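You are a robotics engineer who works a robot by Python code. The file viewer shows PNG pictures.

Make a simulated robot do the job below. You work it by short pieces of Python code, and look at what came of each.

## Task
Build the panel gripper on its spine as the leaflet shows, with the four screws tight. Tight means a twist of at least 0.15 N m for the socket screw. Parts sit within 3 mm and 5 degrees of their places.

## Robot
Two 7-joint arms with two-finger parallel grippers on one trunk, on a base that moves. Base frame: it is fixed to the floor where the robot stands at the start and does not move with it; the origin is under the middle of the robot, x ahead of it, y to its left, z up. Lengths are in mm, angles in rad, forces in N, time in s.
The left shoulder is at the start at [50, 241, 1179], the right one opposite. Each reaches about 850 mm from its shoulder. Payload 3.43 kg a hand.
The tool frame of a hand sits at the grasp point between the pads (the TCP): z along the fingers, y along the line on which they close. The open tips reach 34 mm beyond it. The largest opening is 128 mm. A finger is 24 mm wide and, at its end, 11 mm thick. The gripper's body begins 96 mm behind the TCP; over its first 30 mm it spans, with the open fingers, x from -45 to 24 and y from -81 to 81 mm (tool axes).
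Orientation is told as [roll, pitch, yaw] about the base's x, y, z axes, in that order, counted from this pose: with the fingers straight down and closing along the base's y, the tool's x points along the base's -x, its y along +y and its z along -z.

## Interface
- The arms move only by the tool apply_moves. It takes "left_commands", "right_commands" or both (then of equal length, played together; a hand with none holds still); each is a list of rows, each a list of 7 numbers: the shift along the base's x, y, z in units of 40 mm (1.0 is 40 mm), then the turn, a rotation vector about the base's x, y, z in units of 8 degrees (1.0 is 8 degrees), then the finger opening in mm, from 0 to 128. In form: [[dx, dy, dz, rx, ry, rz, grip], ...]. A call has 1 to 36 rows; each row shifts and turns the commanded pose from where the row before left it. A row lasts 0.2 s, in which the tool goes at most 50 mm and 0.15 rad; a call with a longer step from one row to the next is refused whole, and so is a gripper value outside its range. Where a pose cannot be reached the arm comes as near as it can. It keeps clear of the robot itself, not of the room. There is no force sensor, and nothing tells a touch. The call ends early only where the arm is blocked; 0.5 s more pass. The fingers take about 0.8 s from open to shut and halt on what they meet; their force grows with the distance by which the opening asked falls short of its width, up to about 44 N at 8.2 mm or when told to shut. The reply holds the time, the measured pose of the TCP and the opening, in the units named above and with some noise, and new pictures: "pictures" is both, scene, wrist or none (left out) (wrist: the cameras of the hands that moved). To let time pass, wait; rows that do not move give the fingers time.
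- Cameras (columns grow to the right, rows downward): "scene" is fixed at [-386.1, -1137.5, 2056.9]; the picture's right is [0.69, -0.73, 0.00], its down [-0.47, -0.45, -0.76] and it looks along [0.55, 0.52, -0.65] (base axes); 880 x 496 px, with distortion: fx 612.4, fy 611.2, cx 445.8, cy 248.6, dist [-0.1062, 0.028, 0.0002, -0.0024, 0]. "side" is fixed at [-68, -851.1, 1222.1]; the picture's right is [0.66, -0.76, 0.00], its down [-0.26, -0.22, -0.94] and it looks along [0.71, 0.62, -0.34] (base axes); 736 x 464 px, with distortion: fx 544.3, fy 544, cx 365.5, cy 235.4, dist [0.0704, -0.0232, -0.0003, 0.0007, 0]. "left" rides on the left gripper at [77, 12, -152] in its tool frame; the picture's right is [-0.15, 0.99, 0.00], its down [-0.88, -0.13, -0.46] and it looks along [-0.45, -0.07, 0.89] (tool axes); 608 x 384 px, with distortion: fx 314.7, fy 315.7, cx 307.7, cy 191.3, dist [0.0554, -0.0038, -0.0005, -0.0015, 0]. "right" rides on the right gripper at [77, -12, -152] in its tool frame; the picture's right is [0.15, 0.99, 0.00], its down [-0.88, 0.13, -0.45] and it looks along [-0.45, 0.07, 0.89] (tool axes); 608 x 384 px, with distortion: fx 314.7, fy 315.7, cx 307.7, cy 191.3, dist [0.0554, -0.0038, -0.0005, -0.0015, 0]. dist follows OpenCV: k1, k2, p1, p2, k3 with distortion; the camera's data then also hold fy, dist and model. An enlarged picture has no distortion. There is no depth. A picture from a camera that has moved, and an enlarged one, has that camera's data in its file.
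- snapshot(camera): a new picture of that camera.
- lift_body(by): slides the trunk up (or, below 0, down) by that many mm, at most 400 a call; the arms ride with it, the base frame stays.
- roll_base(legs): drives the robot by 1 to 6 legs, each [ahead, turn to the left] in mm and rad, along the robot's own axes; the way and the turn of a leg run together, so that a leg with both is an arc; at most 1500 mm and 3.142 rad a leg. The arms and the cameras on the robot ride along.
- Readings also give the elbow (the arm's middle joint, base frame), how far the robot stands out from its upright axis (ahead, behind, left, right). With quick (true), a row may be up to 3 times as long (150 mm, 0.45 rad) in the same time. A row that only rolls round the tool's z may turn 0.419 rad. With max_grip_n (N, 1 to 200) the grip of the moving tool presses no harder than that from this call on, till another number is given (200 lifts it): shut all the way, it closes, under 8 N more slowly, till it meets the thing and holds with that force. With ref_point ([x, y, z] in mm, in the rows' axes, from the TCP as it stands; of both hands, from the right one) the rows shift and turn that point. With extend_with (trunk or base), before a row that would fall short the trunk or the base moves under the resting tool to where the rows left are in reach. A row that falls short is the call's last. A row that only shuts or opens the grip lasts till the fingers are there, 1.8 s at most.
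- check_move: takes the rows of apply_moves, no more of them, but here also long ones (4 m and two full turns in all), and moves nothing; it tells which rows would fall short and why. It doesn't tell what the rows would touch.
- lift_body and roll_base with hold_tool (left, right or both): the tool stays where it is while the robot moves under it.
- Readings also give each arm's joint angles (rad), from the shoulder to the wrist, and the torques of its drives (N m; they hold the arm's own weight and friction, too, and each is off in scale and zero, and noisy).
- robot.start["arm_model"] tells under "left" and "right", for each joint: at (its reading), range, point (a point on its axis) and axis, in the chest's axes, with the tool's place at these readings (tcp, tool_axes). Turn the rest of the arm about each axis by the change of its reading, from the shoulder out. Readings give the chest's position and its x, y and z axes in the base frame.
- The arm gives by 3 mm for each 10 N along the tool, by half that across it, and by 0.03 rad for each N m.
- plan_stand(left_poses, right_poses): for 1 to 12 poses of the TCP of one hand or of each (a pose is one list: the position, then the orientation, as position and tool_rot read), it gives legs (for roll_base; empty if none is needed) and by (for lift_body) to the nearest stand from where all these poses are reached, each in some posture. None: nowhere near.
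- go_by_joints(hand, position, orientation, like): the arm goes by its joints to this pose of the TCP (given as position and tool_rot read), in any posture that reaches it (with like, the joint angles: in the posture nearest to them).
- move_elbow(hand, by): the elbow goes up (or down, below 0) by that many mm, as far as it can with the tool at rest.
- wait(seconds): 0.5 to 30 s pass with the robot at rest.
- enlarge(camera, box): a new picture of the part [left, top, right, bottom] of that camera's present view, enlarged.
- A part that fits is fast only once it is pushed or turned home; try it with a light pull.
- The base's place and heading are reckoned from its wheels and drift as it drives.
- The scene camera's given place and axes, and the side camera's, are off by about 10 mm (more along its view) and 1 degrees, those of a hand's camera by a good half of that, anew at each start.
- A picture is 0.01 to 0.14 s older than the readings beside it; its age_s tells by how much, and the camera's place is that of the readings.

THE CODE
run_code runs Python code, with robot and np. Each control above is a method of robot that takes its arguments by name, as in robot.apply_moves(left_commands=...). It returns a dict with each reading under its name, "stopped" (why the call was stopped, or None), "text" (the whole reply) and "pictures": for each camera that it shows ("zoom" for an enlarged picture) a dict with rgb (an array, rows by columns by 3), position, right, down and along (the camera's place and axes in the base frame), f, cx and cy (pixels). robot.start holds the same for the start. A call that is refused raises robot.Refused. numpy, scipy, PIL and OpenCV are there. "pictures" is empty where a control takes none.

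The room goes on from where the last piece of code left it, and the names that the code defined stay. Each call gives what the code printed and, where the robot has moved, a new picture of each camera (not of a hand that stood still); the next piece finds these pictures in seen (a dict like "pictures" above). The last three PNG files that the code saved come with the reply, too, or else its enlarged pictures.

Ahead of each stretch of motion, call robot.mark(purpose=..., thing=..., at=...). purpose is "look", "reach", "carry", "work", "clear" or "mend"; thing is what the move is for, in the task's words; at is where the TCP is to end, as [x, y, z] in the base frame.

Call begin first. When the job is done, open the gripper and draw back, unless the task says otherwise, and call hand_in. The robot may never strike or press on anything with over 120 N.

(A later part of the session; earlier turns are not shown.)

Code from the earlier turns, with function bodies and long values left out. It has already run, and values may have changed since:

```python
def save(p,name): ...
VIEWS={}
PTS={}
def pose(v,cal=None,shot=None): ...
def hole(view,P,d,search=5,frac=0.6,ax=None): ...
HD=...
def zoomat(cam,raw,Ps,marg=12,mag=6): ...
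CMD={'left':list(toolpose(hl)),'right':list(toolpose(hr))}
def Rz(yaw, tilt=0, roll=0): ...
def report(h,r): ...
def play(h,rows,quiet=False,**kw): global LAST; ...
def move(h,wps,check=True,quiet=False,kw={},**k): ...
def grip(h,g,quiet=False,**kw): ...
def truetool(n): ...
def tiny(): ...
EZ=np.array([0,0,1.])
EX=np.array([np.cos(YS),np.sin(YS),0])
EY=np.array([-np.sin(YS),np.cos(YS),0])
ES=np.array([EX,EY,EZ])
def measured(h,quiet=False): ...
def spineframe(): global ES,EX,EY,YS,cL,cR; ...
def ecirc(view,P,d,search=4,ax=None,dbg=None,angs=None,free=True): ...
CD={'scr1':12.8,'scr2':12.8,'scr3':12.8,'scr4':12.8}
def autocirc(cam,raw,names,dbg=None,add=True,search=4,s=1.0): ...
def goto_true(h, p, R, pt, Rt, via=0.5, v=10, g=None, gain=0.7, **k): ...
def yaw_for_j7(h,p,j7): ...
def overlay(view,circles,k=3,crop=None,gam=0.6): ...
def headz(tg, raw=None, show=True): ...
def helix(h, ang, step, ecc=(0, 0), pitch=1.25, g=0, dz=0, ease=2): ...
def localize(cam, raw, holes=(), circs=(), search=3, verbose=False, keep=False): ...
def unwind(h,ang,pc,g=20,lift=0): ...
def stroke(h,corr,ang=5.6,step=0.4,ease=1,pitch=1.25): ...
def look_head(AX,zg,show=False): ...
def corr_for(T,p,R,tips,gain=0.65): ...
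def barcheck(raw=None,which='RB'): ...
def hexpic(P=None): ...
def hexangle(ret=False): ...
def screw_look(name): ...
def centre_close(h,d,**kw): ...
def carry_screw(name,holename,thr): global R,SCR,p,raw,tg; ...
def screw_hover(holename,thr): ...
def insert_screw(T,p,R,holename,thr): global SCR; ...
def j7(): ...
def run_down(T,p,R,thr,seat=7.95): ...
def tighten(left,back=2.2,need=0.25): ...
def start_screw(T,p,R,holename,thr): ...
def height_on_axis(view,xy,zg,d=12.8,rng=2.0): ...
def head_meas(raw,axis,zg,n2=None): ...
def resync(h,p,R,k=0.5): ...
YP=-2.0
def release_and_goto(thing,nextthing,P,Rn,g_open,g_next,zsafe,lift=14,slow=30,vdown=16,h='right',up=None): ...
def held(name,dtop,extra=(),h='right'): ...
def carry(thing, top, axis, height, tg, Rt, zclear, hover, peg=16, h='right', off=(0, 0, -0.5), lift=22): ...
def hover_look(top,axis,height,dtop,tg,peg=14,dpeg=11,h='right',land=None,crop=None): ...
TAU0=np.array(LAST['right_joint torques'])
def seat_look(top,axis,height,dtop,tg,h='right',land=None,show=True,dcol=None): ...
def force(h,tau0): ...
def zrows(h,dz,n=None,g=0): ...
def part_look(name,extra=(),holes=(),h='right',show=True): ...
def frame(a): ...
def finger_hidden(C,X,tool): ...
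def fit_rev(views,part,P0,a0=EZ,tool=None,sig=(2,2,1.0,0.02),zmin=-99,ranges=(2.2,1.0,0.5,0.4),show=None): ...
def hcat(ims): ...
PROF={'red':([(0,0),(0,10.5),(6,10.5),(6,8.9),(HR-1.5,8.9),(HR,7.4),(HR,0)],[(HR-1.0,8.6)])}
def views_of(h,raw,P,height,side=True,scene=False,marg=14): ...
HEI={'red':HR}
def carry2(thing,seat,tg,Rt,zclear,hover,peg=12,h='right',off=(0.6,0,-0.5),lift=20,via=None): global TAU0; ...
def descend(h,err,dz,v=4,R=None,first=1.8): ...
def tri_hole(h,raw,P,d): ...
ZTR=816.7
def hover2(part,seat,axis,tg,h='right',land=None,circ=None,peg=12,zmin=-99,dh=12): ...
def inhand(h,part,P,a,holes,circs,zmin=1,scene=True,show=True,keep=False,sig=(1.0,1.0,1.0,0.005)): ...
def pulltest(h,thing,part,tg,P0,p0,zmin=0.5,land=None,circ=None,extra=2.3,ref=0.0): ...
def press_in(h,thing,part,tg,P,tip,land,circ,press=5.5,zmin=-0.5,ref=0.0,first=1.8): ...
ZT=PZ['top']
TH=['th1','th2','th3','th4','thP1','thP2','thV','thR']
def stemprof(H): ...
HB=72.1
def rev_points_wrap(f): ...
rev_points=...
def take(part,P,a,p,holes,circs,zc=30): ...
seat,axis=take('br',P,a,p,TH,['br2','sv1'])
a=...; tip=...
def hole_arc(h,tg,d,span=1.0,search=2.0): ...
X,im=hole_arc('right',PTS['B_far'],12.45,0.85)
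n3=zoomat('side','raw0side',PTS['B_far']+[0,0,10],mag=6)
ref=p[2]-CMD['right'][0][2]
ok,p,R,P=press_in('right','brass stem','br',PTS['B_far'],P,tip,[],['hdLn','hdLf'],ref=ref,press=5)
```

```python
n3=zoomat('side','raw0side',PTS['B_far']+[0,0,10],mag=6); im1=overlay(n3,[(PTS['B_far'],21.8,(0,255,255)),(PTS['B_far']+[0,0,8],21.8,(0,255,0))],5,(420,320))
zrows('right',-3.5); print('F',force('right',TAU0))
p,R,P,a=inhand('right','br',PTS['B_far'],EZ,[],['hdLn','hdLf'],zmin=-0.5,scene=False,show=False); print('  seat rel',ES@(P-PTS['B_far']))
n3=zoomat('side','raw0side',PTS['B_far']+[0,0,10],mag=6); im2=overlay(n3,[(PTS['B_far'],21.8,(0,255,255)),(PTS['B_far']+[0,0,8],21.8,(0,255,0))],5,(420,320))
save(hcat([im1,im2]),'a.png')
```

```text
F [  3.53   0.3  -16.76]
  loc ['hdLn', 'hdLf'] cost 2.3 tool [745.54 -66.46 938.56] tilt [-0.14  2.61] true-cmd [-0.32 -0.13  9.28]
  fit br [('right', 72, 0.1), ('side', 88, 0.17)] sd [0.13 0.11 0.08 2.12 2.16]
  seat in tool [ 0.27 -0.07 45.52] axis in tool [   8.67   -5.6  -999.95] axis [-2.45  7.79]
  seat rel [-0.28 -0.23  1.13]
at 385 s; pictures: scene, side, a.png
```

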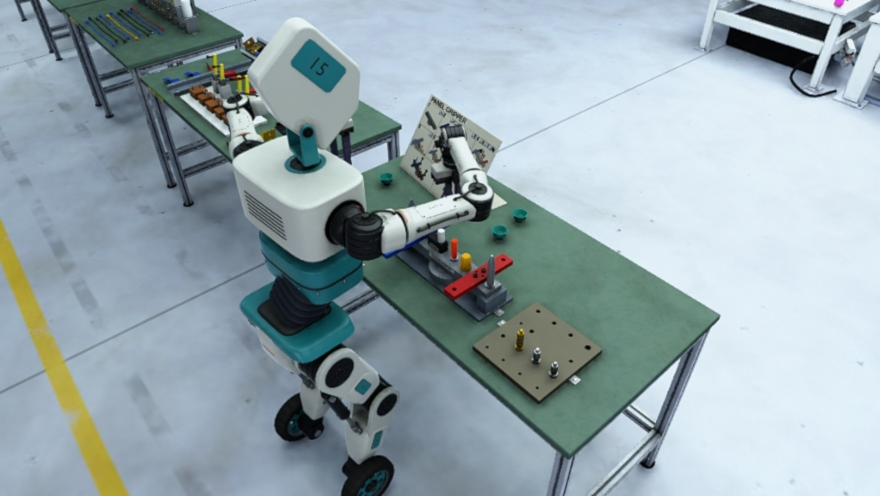

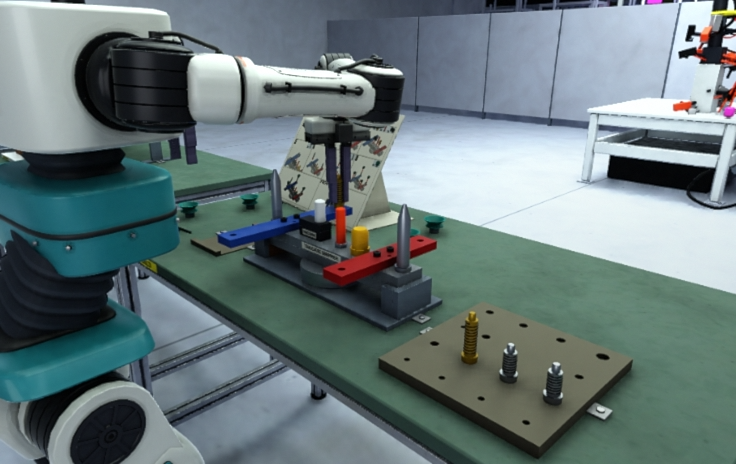

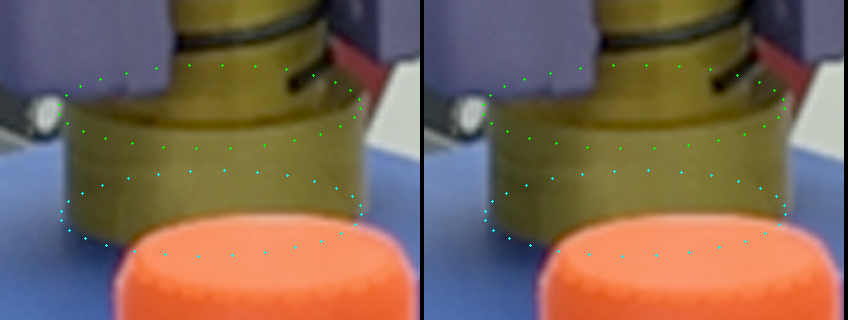

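```python
def stemprof(H): return ([(-16,0),(-16,4.4),(-14.6,5.8),(0,5.8),(0,10.9),(9,10.9),(9,8.0),(9.1,8.0),(H-11.0,8.0),(H-11.0,4.9),(H-1.4,4.9),(H,3.6),(H,0)],[(H,3.6),(H-11.0,8.0),(9,10.9),(0,10.9)])
HB=72.0; HS=50.0; PROF['br']=stemprof(HB); PROF['sv']=stemprof(HS)
_rp=rev_points
def rev_points(C,prof,rims):
    L,Tn=_rp(C,prof,rims)
    if len(prof)==13 and prof[6]==(9,8.0):
        H=prof[-1][0]; k=~((L[:,2]>9.05)&(L[:,2]<H-11.05)); L,Tn=L[k],Tn[k]
    return L,Tn
rev_points.wrapped=True
p,R,P,a=inhand('right','br',PTS['B_far'],EZ,[],['hdLn','hdLf'],zmin=-0.5,scene=False,show=False); print('  seat rel',ES@(P-PTS['B_far']))
ok,p,R=pulltest('right','brass stem','br',PTS['B_far'],P,p,zmin=-0.5,land=[],circ=['hdLn','hdLf'],ref=ref,extra=2.6); print(ok)
def release_via(thing,nextthing,P,Rn,g_open,g_next,zsafe,via,lift,slow,vdown=20,h='right'):
    c,Rc=CMD[h]; P=np.array(P,float)
    robot.mark(purpose='clear',thing=thing,at=[float(c[0]),float(c[1]),float(zsafe)])
    grip(h,g_open,True)
    robot.mark(purpose='reach',thing=nextthing,at=[float(x) for x in P])
    b1=max(5,min(40,zsafe-c[2]-lift)); b2=max(5,min(45,zsafe-P[2]-slow))
    return move(h,[(c+[0,0,lift],Rc,g_open,20),([c[0],c[1],zsafe],Rc,g_open,28),([via[0],via[1],zsafe],Rn,g_next,38),([P[0],P[1],zsafe],Rn,g_next,38),(P+[0,0,slow],Rn,g_next,28),(P,Rn,g_next,vdown)],blend=[4,b1,70,b2,6],w=0.14)
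if ok:
    PTS['SB_far']=P+[0,0,0]; PTS['SB_far'][2]=ZT
    PTS['thB1']=np.r_[PTS['br1'][:2],ZTR]; HD['thB1']=13; TH.append('thB1')
    S0=np.r_[PTS['br2'][:2],ZTR]
    release_via('brass stem','brass stem',S0+[0,0,14+34],Rz(YP),30,33,1016,(715,-470),58,66)
    p,R,P,a=inhand('right','br',S0,EZ,TH,['sv1','sv2'],zmin=-0.5,sig=(2,2,1,0.01)); print(P-S0)
```

```text
loc ['hdLn', 'hdLf'] cost 2.3 tool [745.53 -66.46 938.55] tilt [-0.13  2.61] true-cmd [-0.34 -0.13  9.27]
  fit br [('right', 73, 0.09), ('side', 74, 0.14)] sd [0.13 0.1  0.08 2.08 2.08]
  seat in tool [ 0.14 -0.07 46.31] axis in tool [   3.22   -4.2  -999.99] axis [-3.45  2.25]
  seat rel [-0.34 -0.36  0.33]
  loc ['hdLn', 'hdLf'] cost 2.3 tool [745.57 -66.42 938.61] tilt [-0.13  2.59] true-cmd [-0.3  -0.09 -2.06]
  fit br [('right', 75, 0.08), ('side', 76, 0.13)] sd [0.12 0.1  0.08 2.   2.01]
  seat in tool [ 0.13 -0.11 46.31] axis in tool [   3.47   -3.79 -999.99] axis [-2.96  2.33]
  pull F [-0.9  -1.15  5.19] rise 0.06 hand rise 0.06
True
right t 392.7 pos [ 510.9 -531.3  863.9] err [-0.14  1.32 -0.8 ] roterr [ 3.21 -2.58 -5.  ] w 32.9 q [ 1.3   1.79 -1.6   1.91 -1.61  1.27 -1.01] tau [3.12, 2.56, 5.51, 0.02, -0.02, 0.01, 0.03] 
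  loc ['th1', 'th2', 'th4', 'thP2', 'thV', 'thR', 'thB1', 'sv1'] cost 12.4 tool [ 511.3  -531.79  864.46] tilt [1.92 4.14] true-cmd [ 0.26  0.83 -0.24]
  fit br [('right', 141, 0.09), ('side', 99, 0.05), ('scene', 113, 0.09)] sd [0.07 0.07 0.06 1.4  1.32]
  seat in tool [-0.89 -0.13 47.51] axis in tool [   3.46    3.09 -999.99] axis [ 0.78 -1.11]
[-0.07  0.22  0.25]
at 393 s; pictures: scene, right, side, a.png
```

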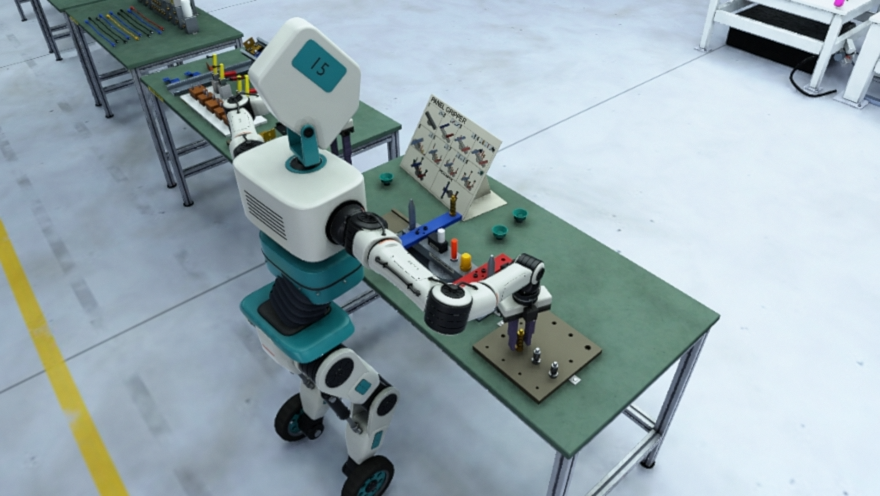

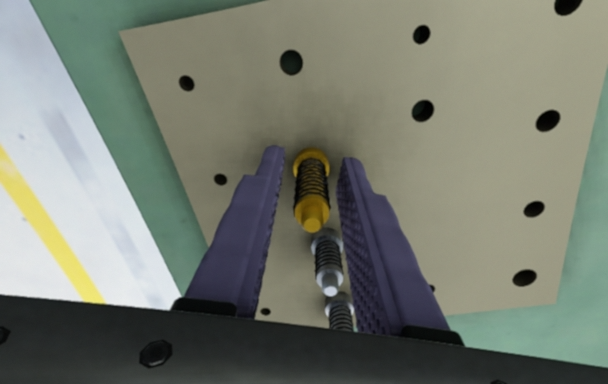

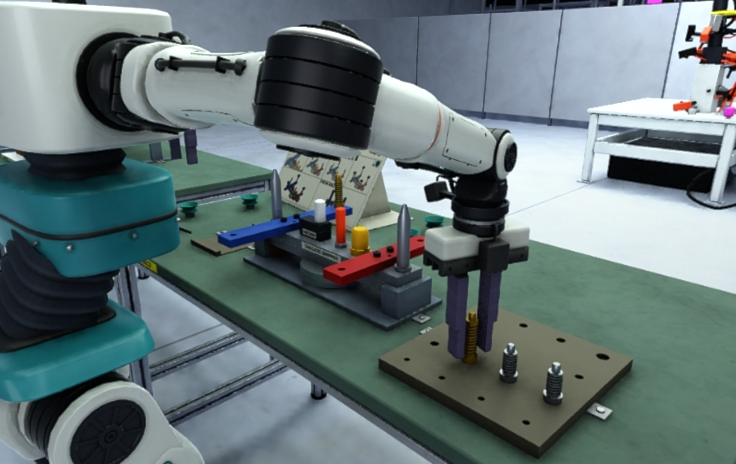

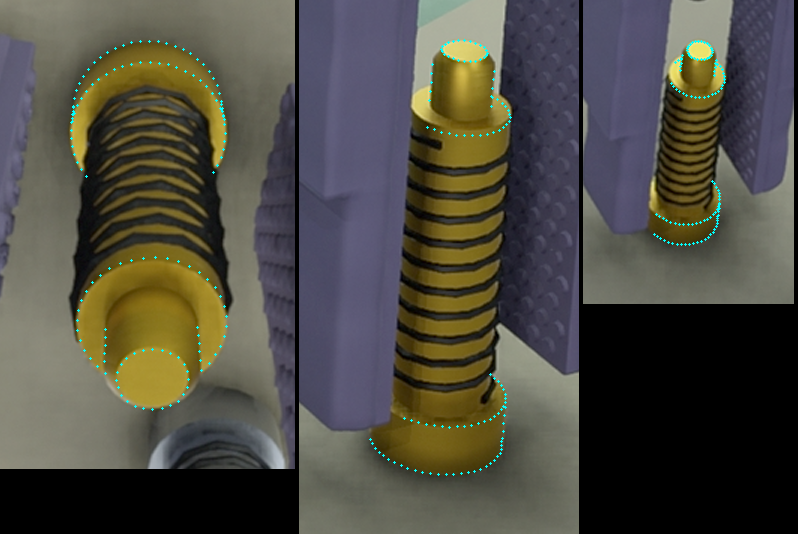

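```python
seat,axis=take('br',P,a,p,TH,['sv1','sv2'])
carry2('brass stem',seat,PTS['B_near'],Rz(YP),915,22,peg=16,off=(0.0,0.4,0),lift=22)
p,R,P,a,tip=hover2('br',seat,axis,PTS['B_near'],peg=16,land=['R_near'],circ=['hdLn','hdLf','pinLT','whtT','redT'],dh=12.2)
X,im=hole_arc('right',PTS['B_near'],12.45,0.85)
n3=zoomat('side','raw0side',PTS['B_near']+[0,0,10],mag=6); b=hole(n3,PTS['B_near'],12.3,3,0.55); print('side',None if b is None else ES@(b[0]-PTS['B_near']))
save(hcat([im,overlay(n3,[(PTS['B_near'],12.3,(0,255,255)),(tip+[0,0,1.4],11.7,(0,255,0))],4,(420,300))]),'b.png')
```

```text
right t 393.6 pos [ 510.8 -531.4  864.1] err [-0.09  1.54 -0.6 ] roterr [ 1.89 -3.07 -5.  ] w 14.8 q [ 1.3   1.79 -1.6   1.91 -1.61  1.27 -1.01] tau [3.15, 2.47, 5.19, -0.26, 0.05, 0.08, -0.07] 
  loc ['th1', 'th2', 'thP2', 'thV', 'thR', 'thB1', 'sv1'] cost 12.3 tool [ 511.46 -531.84  864.13] tilt [2.33 3.73] true-cmd [ 0.57  1.1  -0.57]
  fit br [('right', 74, 0.06), ('side', 72, 0.08), ('scene', 65, 0.09)] sd [0.1  0.07 0.07 1.66 1.83]
  seat in tool [-0.9  -0.28 47.17] axis in tool [   4.05   -1.17 -999.99] axis [-3.04  1.76]
right t 398.7 pos [488.1 -40.8 960.7] err [ 0.71  3.02 -0.35] roterr [ 2.72 -1.26 -5.  ] w 14.8 q [ 1.56  0.36 -1.49  2.26 -1.53  1.64  0.77] tau [10.35, 0.43, 4.96, -0.25, -0.04, -0.03, 0.0] 
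  loc ['hdLn', 'hdLf'] cost 3.2 tool [488.49 -42.07 961.64] tilt [1.68 3.13] true-cmd [1.1  1.76 0.59]
  fit br [('right', 74, 0.05), ('side', 112, 0.06)] sd [0.08 0.09 0.06 1.79 1.48]
  seat in tool [-0.74 -0.35 46.79] axis in tool [   7.36   -1.54 -999.97] axis [-1.14  5.2 ]
  seat rel [ 1.1   1.73 22.96] tip rel [1.12 1.65 6.96] | expected seat in tool [-0.9  -0.28 47.17]
  arc [0.51 1.15 0.  ] q 1.00
side [0.39 0.97 0.  ]
at 399 s; pictures: scene, right, side, a.png, b.png
```

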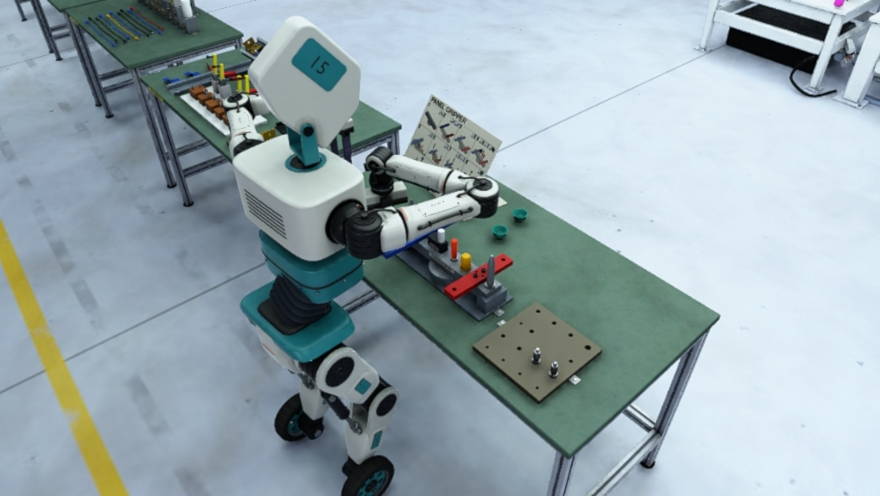

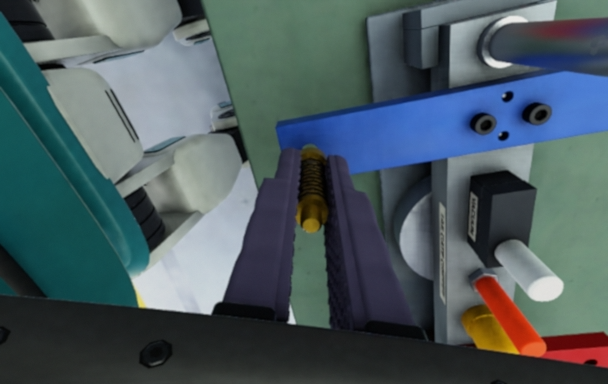

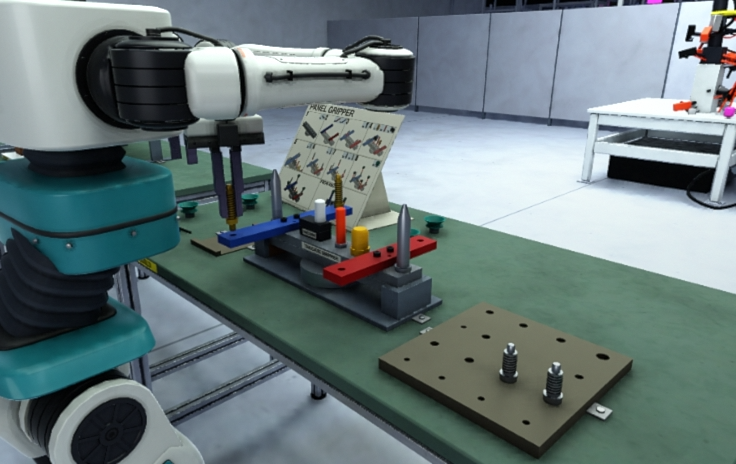

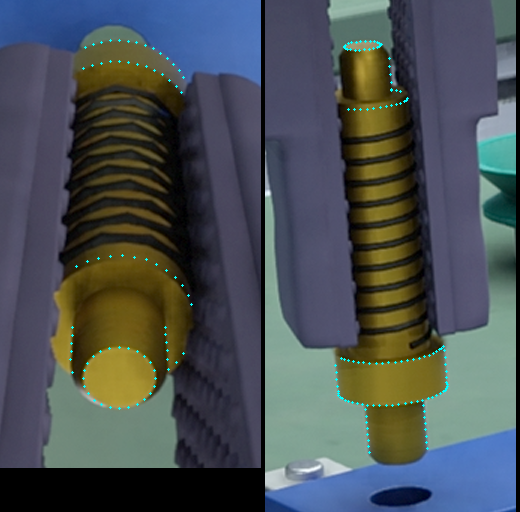

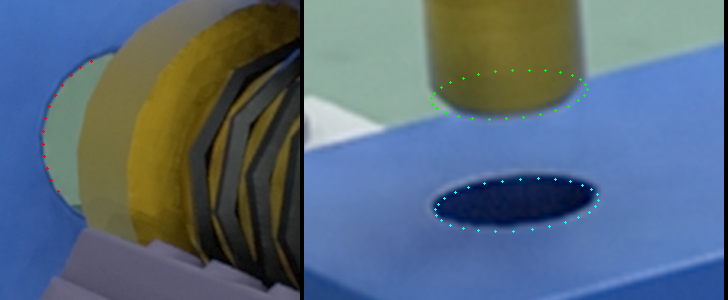

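```python
import inspect
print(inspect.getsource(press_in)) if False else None
PTS['B_near']=PTS['B_near']+0.45*EX+1.05*EY
ref=p[2]-CMD['right'][0][2]
ok,p,R,P=press_in('right','brass stem','br',PTS['B_near'],P,tip,[],['hdLn','hdLf'],ref=ref,press=5.5)
print(ok,p,P)
```

```text
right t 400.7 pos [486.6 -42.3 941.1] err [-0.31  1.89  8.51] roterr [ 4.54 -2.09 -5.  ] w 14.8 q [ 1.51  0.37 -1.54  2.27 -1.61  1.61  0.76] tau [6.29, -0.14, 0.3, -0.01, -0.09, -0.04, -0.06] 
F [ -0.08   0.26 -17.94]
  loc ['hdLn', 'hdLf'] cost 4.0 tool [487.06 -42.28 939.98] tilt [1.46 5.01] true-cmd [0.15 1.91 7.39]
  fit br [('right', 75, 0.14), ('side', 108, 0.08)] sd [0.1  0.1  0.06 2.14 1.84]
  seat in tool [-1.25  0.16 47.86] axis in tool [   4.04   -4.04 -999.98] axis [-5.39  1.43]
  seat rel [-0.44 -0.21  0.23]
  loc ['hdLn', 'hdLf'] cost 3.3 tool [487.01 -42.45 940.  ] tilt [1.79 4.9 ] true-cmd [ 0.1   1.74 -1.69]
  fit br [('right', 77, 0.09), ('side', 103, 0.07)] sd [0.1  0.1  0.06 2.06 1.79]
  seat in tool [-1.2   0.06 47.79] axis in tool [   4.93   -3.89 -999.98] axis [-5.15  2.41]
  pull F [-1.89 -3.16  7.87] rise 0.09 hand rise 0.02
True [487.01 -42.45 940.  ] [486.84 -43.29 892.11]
at 402 s; pictures: scene, right, side, a.png
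```

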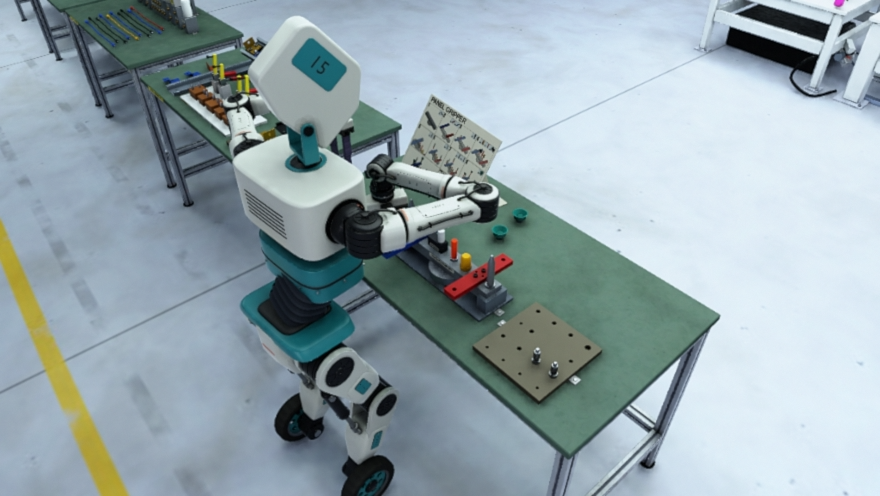

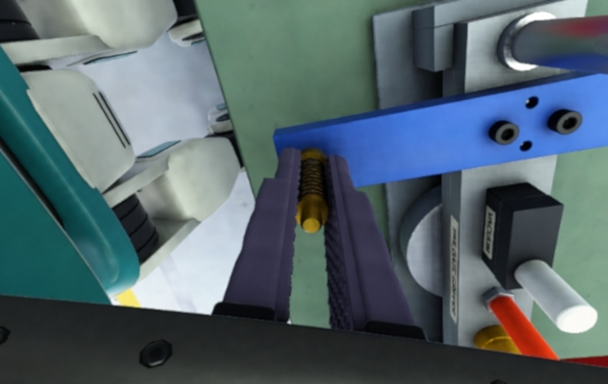

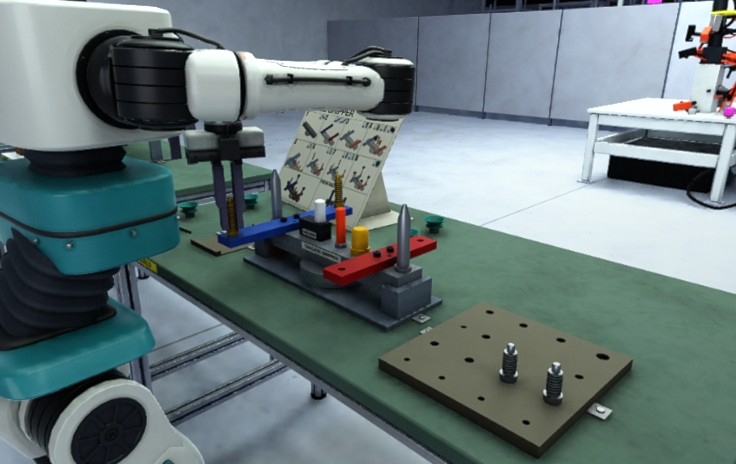

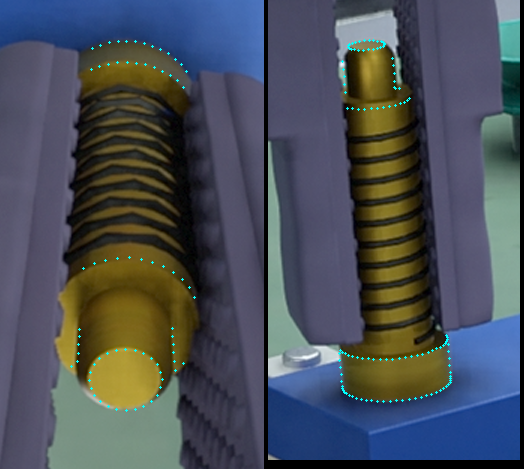

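```python
PTS['SB_near']=P.copy()
import inspect
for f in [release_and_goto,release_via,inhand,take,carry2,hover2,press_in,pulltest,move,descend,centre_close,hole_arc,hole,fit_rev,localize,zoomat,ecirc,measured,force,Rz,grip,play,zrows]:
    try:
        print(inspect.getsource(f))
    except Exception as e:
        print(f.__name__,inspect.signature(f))
print({k:np.round(v,1).tolist() for k,v in PTS.items()})
print(HD);print(CD);print(PROF,HEI)
```

```text
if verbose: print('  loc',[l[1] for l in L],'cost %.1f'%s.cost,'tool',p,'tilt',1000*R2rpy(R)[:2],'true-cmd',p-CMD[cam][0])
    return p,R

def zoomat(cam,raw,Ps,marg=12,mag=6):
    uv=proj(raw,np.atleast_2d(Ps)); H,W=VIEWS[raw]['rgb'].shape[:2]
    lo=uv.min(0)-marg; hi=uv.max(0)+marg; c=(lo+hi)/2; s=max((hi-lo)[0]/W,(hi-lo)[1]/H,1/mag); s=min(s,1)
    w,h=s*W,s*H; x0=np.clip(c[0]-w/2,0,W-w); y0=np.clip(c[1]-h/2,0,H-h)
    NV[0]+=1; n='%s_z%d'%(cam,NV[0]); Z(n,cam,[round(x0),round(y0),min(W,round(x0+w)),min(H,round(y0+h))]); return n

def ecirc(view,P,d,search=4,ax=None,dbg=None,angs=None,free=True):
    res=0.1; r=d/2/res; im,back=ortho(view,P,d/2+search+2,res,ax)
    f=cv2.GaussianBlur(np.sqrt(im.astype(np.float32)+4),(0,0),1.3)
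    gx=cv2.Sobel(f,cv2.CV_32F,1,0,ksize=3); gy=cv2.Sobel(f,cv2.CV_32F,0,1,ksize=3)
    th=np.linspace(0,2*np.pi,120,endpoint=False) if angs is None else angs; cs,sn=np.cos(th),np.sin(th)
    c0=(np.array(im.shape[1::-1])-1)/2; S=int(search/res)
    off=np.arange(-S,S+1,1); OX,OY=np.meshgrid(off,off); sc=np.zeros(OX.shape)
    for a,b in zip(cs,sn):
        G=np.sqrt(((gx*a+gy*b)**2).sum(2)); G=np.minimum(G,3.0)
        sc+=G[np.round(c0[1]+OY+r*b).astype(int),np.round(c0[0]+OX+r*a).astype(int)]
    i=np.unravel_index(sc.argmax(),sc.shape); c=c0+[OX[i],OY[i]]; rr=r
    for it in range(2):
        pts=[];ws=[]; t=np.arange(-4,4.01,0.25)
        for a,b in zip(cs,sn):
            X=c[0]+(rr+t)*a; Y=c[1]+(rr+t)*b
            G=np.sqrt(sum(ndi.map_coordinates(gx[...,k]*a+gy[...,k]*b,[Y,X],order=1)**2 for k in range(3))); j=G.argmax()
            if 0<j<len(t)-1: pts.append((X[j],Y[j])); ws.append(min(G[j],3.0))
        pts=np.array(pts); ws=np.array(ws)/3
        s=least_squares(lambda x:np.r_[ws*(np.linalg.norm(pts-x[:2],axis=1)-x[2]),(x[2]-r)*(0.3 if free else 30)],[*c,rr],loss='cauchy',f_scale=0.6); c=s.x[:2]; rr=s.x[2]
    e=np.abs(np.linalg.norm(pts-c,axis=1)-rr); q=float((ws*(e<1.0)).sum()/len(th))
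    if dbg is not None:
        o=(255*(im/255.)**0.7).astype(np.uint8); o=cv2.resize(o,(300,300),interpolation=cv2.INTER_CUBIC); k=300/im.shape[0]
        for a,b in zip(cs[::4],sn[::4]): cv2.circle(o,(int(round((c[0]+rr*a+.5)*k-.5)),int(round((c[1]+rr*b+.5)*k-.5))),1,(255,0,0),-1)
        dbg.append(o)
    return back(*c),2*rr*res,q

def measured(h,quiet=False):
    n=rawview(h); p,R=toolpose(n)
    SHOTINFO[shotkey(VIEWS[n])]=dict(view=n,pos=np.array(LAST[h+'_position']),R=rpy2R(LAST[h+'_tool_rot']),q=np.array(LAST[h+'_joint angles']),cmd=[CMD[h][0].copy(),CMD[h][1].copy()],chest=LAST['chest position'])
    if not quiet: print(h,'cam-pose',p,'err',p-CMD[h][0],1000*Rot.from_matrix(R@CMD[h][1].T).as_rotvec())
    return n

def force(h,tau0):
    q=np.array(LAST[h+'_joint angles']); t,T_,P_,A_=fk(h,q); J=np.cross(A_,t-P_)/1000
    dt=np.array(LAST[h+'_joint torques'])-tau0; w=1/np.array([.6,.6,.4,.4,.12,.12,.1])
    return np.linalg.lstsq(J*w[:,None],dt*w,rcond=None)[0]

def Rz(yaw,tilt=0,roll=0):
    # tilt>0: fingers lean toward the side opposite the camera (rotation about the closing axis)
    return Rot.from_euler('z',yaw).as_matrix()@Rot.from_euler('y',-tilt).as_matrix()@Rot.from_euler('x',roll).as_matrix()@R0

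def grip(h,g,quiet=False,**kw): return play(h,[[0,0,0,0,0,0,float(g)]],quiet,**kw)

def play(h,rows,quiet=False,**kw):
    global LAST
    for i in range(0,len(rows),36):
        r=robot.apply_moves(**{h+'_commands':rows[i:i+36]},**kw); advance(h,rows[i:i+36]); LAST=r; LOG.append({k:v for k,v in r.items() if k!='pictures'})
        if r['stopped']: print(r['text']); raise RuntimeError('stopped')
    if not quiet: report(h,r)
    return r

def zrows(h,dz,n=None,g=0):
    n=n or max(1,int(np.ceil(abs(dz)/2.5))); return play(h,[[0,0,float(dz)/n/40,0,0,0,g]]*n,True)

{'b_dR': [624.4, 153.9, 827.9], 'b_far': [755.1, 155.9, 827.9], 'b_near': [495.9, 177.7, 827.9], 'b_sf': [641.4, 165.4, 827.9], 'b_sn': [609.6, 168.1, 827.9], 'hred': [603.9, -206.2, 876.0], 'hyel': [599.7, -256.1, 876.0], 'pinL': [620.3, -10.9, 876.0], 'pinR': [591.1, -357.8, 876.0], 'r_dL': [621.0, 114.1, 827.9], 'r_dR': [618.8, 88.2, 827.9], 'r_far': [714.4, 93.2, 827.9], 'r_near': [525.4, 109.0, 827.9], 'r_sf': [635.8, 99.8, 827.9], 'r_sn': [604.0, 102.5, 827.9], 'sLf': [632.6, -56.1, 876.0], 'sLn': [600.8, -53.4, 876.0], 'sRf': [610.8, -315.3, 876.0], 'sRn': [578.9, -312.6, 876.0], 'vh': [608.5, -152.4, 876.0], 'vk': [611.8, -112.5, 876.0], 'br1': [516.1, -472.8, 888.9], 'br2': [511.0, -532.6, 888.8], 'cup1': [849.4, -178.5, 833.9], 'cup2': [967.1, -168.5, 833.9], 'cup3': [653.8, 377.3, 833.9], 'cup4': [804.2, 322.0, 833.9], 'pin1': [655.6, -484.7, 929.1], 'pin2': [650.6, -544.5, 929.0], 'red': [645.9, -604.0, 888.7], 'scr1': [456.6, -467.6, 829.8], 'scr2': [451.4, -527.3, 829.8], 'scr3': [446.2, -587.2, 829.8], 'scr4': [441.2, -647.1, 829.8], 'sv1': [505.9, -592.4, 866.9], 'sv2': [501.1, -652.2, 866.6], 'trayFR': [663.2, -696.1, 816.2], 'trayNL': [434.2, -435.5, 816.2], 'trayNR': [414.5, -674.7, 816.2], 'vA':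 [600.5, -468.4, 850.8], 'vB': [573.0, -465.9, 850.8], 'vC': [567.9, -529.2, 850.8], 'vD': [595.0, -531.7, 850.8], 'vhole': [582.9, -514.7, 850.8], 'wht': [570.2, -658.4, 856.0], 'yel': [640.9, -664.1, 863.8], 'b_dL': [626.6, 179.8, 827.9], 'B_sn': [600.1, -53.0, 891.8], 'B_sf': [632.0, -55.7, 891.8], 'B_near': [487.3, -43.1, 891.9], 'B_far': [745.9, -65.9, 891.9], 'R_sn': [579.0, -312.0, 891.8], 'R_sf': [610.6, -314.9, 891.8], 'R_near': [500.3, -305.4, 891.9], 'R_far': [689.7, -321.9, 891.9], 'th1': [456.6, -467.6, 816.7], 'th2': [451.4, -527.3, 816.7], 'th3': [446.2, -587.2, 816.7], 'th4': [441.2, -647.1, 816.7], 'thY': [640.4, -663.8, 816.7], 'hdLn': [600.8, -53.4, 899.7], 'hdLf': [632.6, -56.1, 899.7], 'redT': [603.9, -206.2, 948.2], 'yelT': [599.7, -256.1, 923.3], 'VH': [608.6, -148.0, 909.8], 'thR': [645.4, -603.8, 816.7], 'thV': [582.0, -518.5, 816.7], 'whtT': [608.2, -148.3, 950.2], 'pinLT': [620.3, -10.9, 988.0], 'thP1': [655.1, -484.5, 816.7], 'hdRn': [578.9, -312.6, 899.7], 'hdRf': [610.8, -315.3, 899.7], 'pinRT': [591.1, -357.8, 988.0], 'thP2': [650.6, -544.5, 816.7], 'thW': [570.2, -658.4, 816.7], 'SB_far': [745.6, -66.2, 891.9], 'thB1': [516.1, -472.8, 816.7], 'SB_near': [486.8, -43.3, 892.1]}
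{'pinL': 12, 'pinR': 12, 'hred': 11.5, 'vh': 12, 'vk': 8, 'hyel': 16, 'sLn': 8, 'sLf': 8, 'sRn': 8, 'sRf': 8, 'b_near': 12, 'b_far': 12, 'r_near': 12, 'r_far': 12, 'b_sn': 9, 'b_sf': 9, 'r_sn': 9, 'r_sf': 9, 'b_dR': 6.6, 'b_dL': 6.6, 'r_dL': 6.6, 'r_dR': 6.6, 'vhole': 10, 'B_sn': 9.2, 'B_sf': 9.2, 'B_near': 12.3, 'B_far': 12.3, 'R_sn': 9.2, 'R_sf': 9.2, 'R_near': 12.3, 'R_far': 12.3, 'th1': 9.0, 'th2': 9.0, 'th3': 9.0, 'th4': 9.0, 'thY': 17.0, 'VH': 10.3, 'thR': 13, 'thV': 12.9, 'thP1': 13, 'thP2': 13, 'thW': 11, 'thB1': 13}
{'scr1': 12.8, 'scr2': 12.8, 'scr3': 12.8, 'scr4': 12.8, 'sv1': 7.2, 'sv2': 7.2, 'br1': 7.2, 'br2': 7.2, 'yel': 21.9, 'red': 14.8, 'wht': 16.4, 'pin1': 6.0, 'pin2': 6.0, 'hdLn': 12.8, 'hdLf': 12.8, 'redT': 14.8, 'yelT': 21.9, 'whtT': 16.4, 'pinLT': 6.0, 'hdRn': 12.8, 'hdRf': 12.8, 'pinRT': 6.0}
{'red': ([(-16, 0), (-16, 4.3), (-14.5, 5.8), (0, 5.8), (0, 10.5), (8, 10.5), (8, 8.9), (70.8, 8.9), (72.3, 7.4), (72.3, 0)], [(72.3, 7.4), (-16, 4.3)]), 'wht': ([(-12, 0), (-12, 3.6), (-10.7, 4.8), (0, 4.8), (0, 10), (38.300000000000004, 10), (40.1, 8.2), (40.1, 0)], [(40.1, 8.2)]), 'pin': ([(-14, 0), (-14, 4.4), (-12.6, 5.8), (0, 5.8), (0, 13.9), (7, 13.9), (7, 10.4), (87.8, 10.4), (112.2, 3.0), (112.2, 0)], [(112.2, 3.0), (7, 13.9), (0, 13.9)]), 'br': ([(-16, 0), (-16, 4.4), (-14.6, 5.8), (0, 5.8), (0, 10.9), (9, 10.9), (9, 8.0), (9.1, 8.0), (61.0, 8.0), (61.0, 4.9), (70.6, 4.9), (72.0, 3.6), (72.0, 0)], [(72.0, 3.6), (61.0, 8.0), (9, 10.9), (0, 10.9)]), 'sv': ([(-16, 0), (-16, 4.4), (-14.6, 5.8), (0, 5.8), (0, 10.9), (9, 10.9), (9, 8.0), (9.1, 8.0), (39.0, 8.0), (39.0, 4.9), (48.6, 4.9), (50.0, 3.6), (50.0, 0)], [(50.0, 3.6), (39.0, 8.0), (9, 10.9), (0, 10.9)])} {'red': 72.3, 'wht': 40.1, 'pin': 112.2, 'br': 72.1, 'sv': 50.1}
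at 402 s; pictures: none, as the robot has not moved
```

```python
S0=np.array([505.9,-592.4,ZTR])
P=S0+[0,0,48]
release_and_goto('brass stem','silver stem',P,Rz(YP),30,33,1016,lift=58,slow=50,vdown=20)
print(TH)
p,R,P,a=inhand('right','sv',S0,EZ,TH,['sv2'],zmin=-0.5,sig=(2,2,1,0.01))
print(P,p)
```

```text
right t 408.6 pos [ 506.2 -590.5  867.2] err [0.3 1.9 2.5] roterr [ 2.73 -1.25 -1.  ] w 32.6 q [ 1.3   1.8  -1.61  1.71 -1.55  1.27 -1.23] tau [2.88, 2.49, 5.62, -0.26, 0.02, 0.04, -0.01] 
['th1', 'th2', 'th3', 'th4', 'thP1', 'thP2', 'thV', 'thR', 'thB1']
  loc ['th2', 'th3', 'thR', 'sv2'] cost 3.3 tool [ 506.04 -591.59  866.35] tilt [-1.48  3.13] true-cmd [0.14 0.81 1.65]
  fit sv [('right', 142, 0.11), ('side', 91, 0.06), ('scene', 107, 0.14)] sd [0.08 0.08 0.07 2.36 2.21]
  seat in tool [-0.76  0.33 49.6 ] axis in tool [    2.66     0.61 -1000.  ] axis [ 1.71 -1.29]
[ 506.02 -592.24  816.75] [ 506.04 -591.59  866.35]
at 409 s; pictures: scene, right, side, a.png
```

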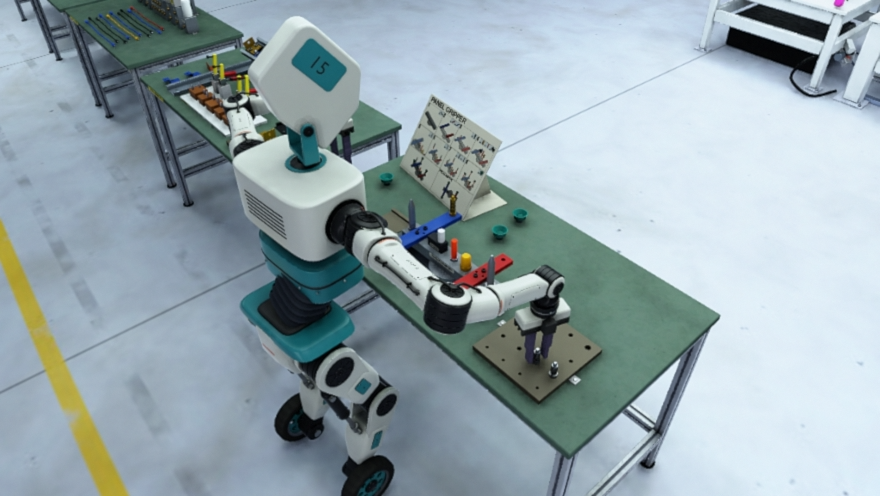

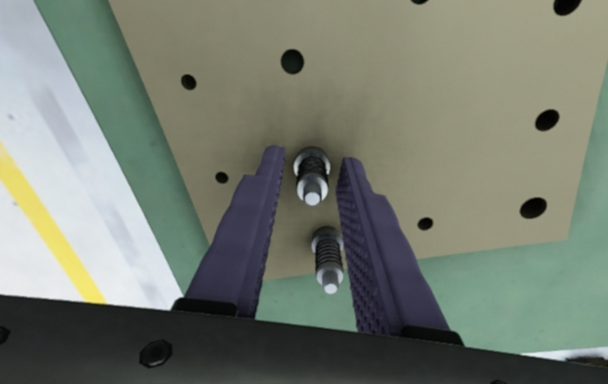

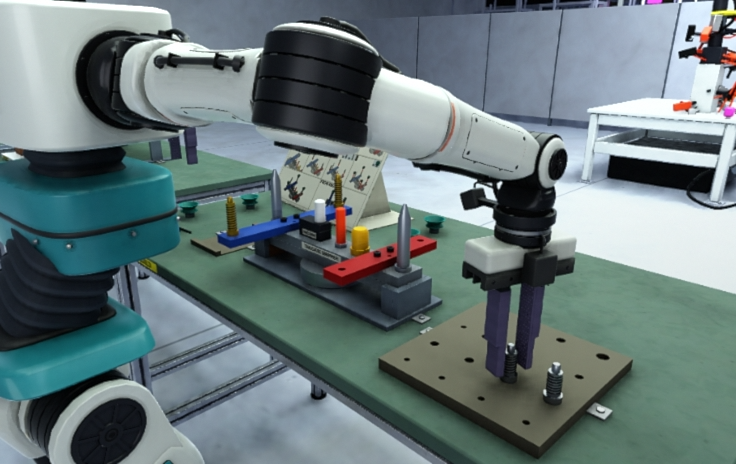

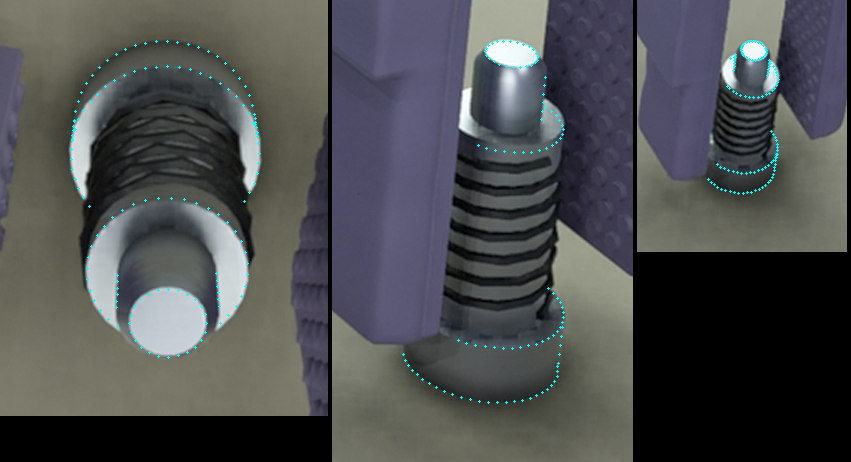

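```python
seat,axis=take('sv',P,a,p,TH,['sv2'])
tg=PTS['R_far']
carry2('silver stem',seat,tg,Rz(YP),915,22,peg=16,off=(0,0.4,0),lift=22,via=((690,-455),Rz(YP)))
p,R,P,a,tip=hover2('sv',seat,axis,tg,peg=16,land=['R_near'],circ=['hdRn','hdRf','yelT','pinRT'],dh=12.2)
X,d=hole_arc('right',tg,12.2); save(d,'c.png')
```

```text
right t 409.4 pos [ 506.3 -590.4  867.1] err [0.4 2.  2.4] roterr [ 2.73 -1.25 -1.  ] w 14.2 q [ 1.3   1.79 -1.61  1.71 -1.55  1.27 -1.23] tau [2.89, 2.98, 5.49, -0.43, 0.06, 0.05, -0.03] 
  loc ['th2', 'th3', 'thR'] cost 2.7 tool [ 506.12 -591.44  866.1 ] tilt [-0.86  3.44] true-cmd [0.22 0.96 1.4 ]
  fit sv [('right', 76, 0.1), ('side', 78, 0.07), ('scene', 67, 0.13)] sd [0.12 0.07 0.08 2.47 2.98]
  seat in tool [-0.91 -0.11 49.37] axis in tool [   4.39   -3.59 -999.98] axis [-2.08  2.  ]
right t 413.9 pos [ 689.4 -318.6  964.8] err [-0.79  2.93  1.53] roterr [ 2.73 -1.25 -1.  ] w 14.2 q [ 1.45  1.02 -1.34  1.72 -1.62  1.7  -0.45] tau [12.1, 0.25, 6.11, -0.03, 0.05, 0.09, -0.09] 
  loc ['R_near', 'hdRn', 'hdRf', 'yelT'] cost 4.3 tool [ 690.28 -320.47  965.  ] tilt [-0.12  3.7 ] true-cmd [0.09 1.06 1.73]
  fit sv [('right', 76, 0.04), ('side', 111, 0.08)] sd [0.1  0.08 0.07 2.35 2.53]
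  seat in tool [-0.98 -0.26 49.73] axis in tool [   3.98   -1.95 -999.99] axis [-1.54  1.01]
  seat rel [-0.07  0.83 23.37] tip rel [-0.05  0.81  7.37] | expected seat in tool [-0.91 -0.11 49.37]
  arc [-0.17  0.34  0.  ] q 1.00
at 414 s; pictures: scene, right, side, a.png, b.png, c.png
```

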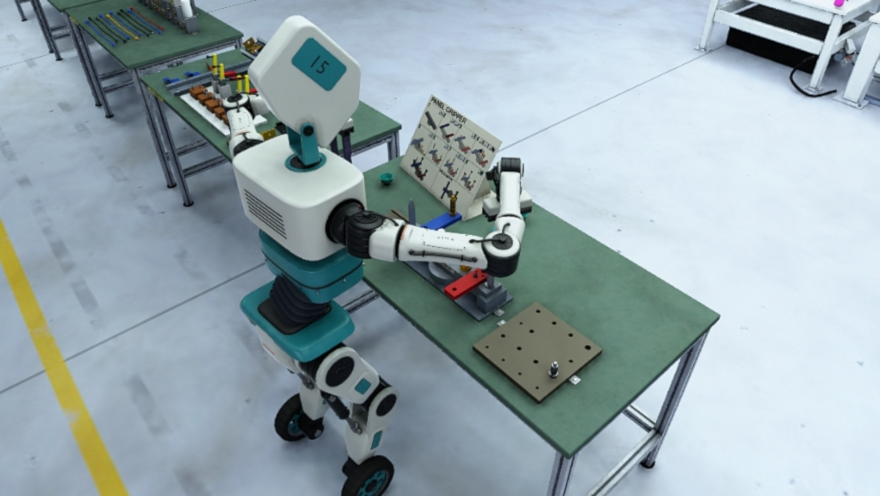

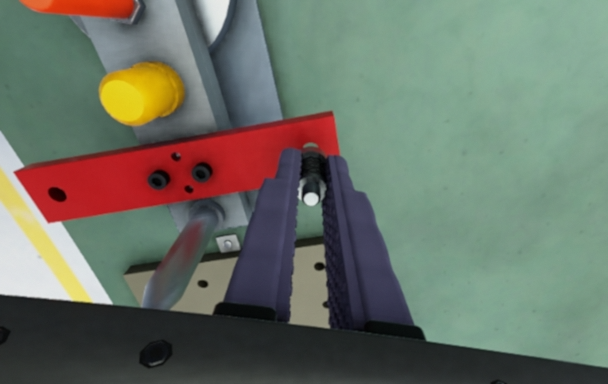

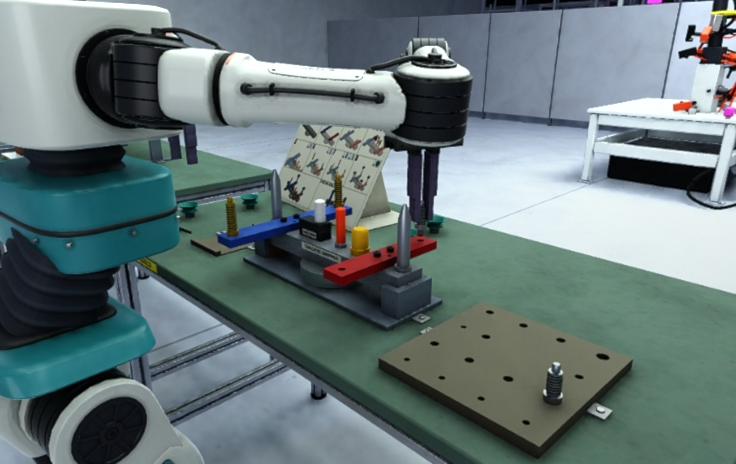

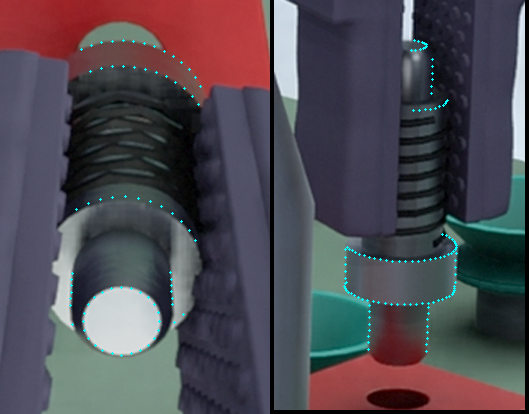

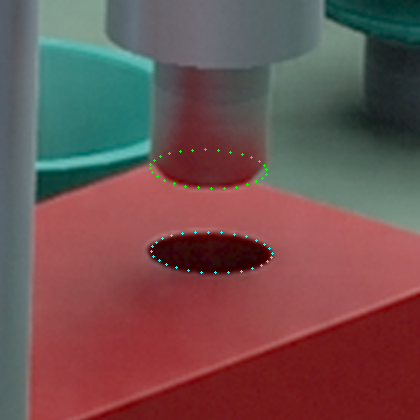

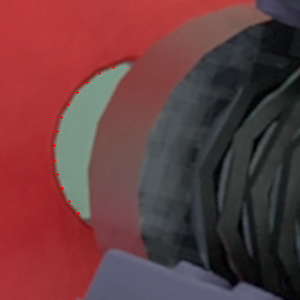

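```python
tg=PTS['R_far']-0.1*EX+0.2*EY
ref=p[2]-CMD['right'][0][2]
ok,p,R,P=press_in('right','silver stem','sv',tg,P,tip,['R_near'],['hdRn','hdRf','yelT'],ref=ref,press=5.5)
print(ok,p,P)
```

```text
right t 415.8 pos [ 689.9 -321.5  940.2] err [-0.23  0.34  5.8 ] roterr [ 0.08 -2.23 -1.  ] w 14.2 q [ 1.4   1.02 -1.36  1.72 -1.65  1.65 -0.46] tau [7.28, 0.08, 3.37, -0.1, 0.24, -0.66, -0.07] 
F [  1.93   2.29 -11.31]
  loc ['R_near', 'hdRn', 'hdRf', 'yelT'] cost 3.4 tool [ 689.97 -321.13  941.71] tilt [1.32 1.67] true-cmd [-0.17  0.71  7.32]
  fit sv [('right', 77, 0.06), ('side', 94, 0.06)] sd [0.11 0.09 0.07 2.53 2.76]
  seat in tool [-0.86 -0.31 49.57] axis in tool [    2.14    -0.07 -1000.  ] axis [-1.07  1.01]
  seat rel [-0.2  -0.05  0.24]
  loc ['R_near', 'hdRn', 'hdRf', 'yelT'] cost 3.1 tool [ 690.07 -321.16  941.72] tilt [-0.54  1.3 ] true-cmd [-0.06  0.69 -0.56]
  fit sv [('right', 77, 0.06), ('side', 94, 0.06)] sd [0.11 0.09 0.07 2.52 2.78]
  seat in tool [-0.86 -0.32 49.54] axis in tool [    2.08    -0.08 -1000.  ] axis [0.74 0.51]
  pull F [0.98 1.76 3.23] rise 0.03 hand rise 0.01
True [ 690.07 -321.16  941.72] [ 689.42 -321.74  892.14]
at 417 s; pictures: scene, right, side, a.png
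```

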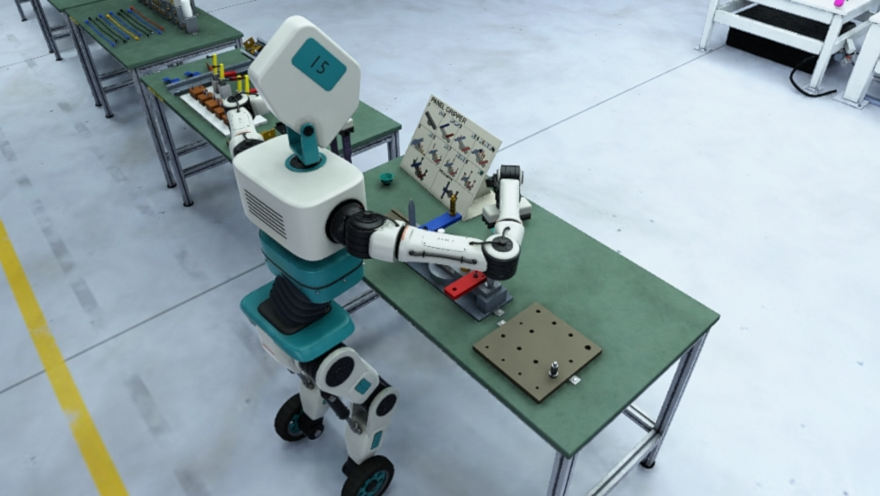

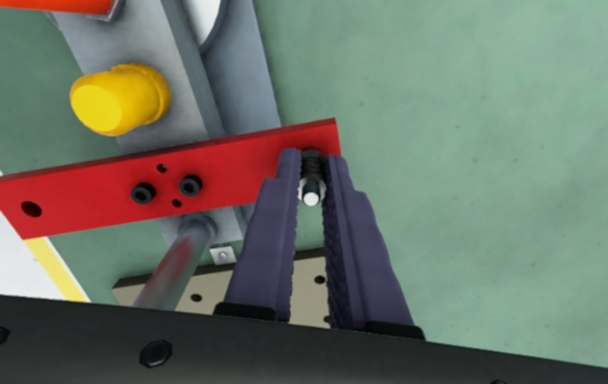

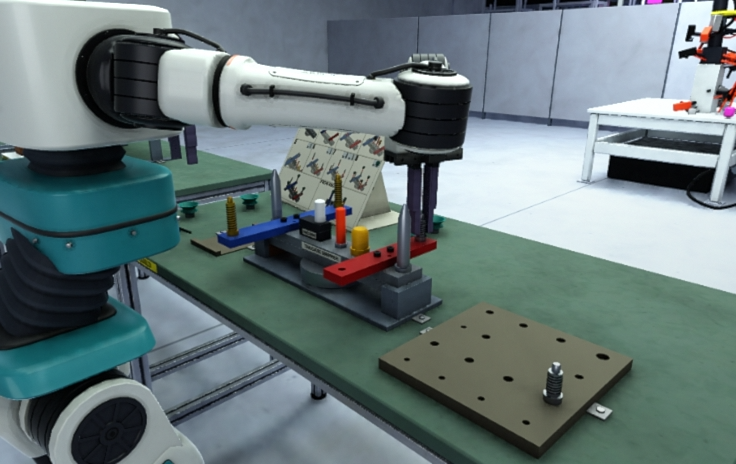

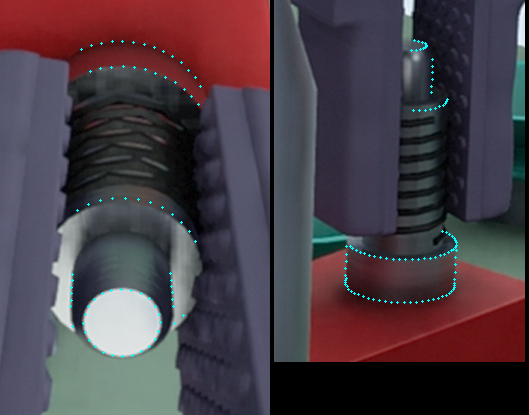

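```python
PTS['SR_far']=P.copy()
S0=np.array([501.1,-652.2,ZTR])
P=S0+[0,-0.6,47]
release_via('silver stem','silver stem',P,Rz(YP),30,33,996,(690,-455),lift=38,slow=50,vdown=20)
p,R,P,a=inhand('right','sv',S0,EZ,TH,[],zmin=-0.5,sig=(2,2,1,0.01))
print(P,p)
```

```text
right t 422.2 pos [ 500.8 -650.7  865.4] err [-0.3  2.1  1.7] roterr [-0.42 -0.91 -0.  ] w 32.4 q [ 1.27  1.76 -1.58  1.49 -1.49  1.27 -1.44] tau [2.43, 4.14, 4.97, -1.0, 0.13, -0.02, -0.1] 
  loc ['th3', 'th4'] cost 0.7 tool [ 500.78 -651.16  865.03] tilt [0.75 0.66] true-cmd [-0.32  1.64  1.33]
  fit sv [('right', 144, 0.1), ('side', 83, 0.07), ('scene', 106, 0.09)] sd [0.08 0.08 0.07 2.19 2.16]
  seat in tool [-0.85  0.58 48.15] axis in tool [   -0.65     1.39 -1000.  ] axis [ 0.04 -1.46]
[ 501.   -652.16  816.88] [ 500.78 -651.16  865.03]
at 422 s; pictures: scene, right, side, a.png
```

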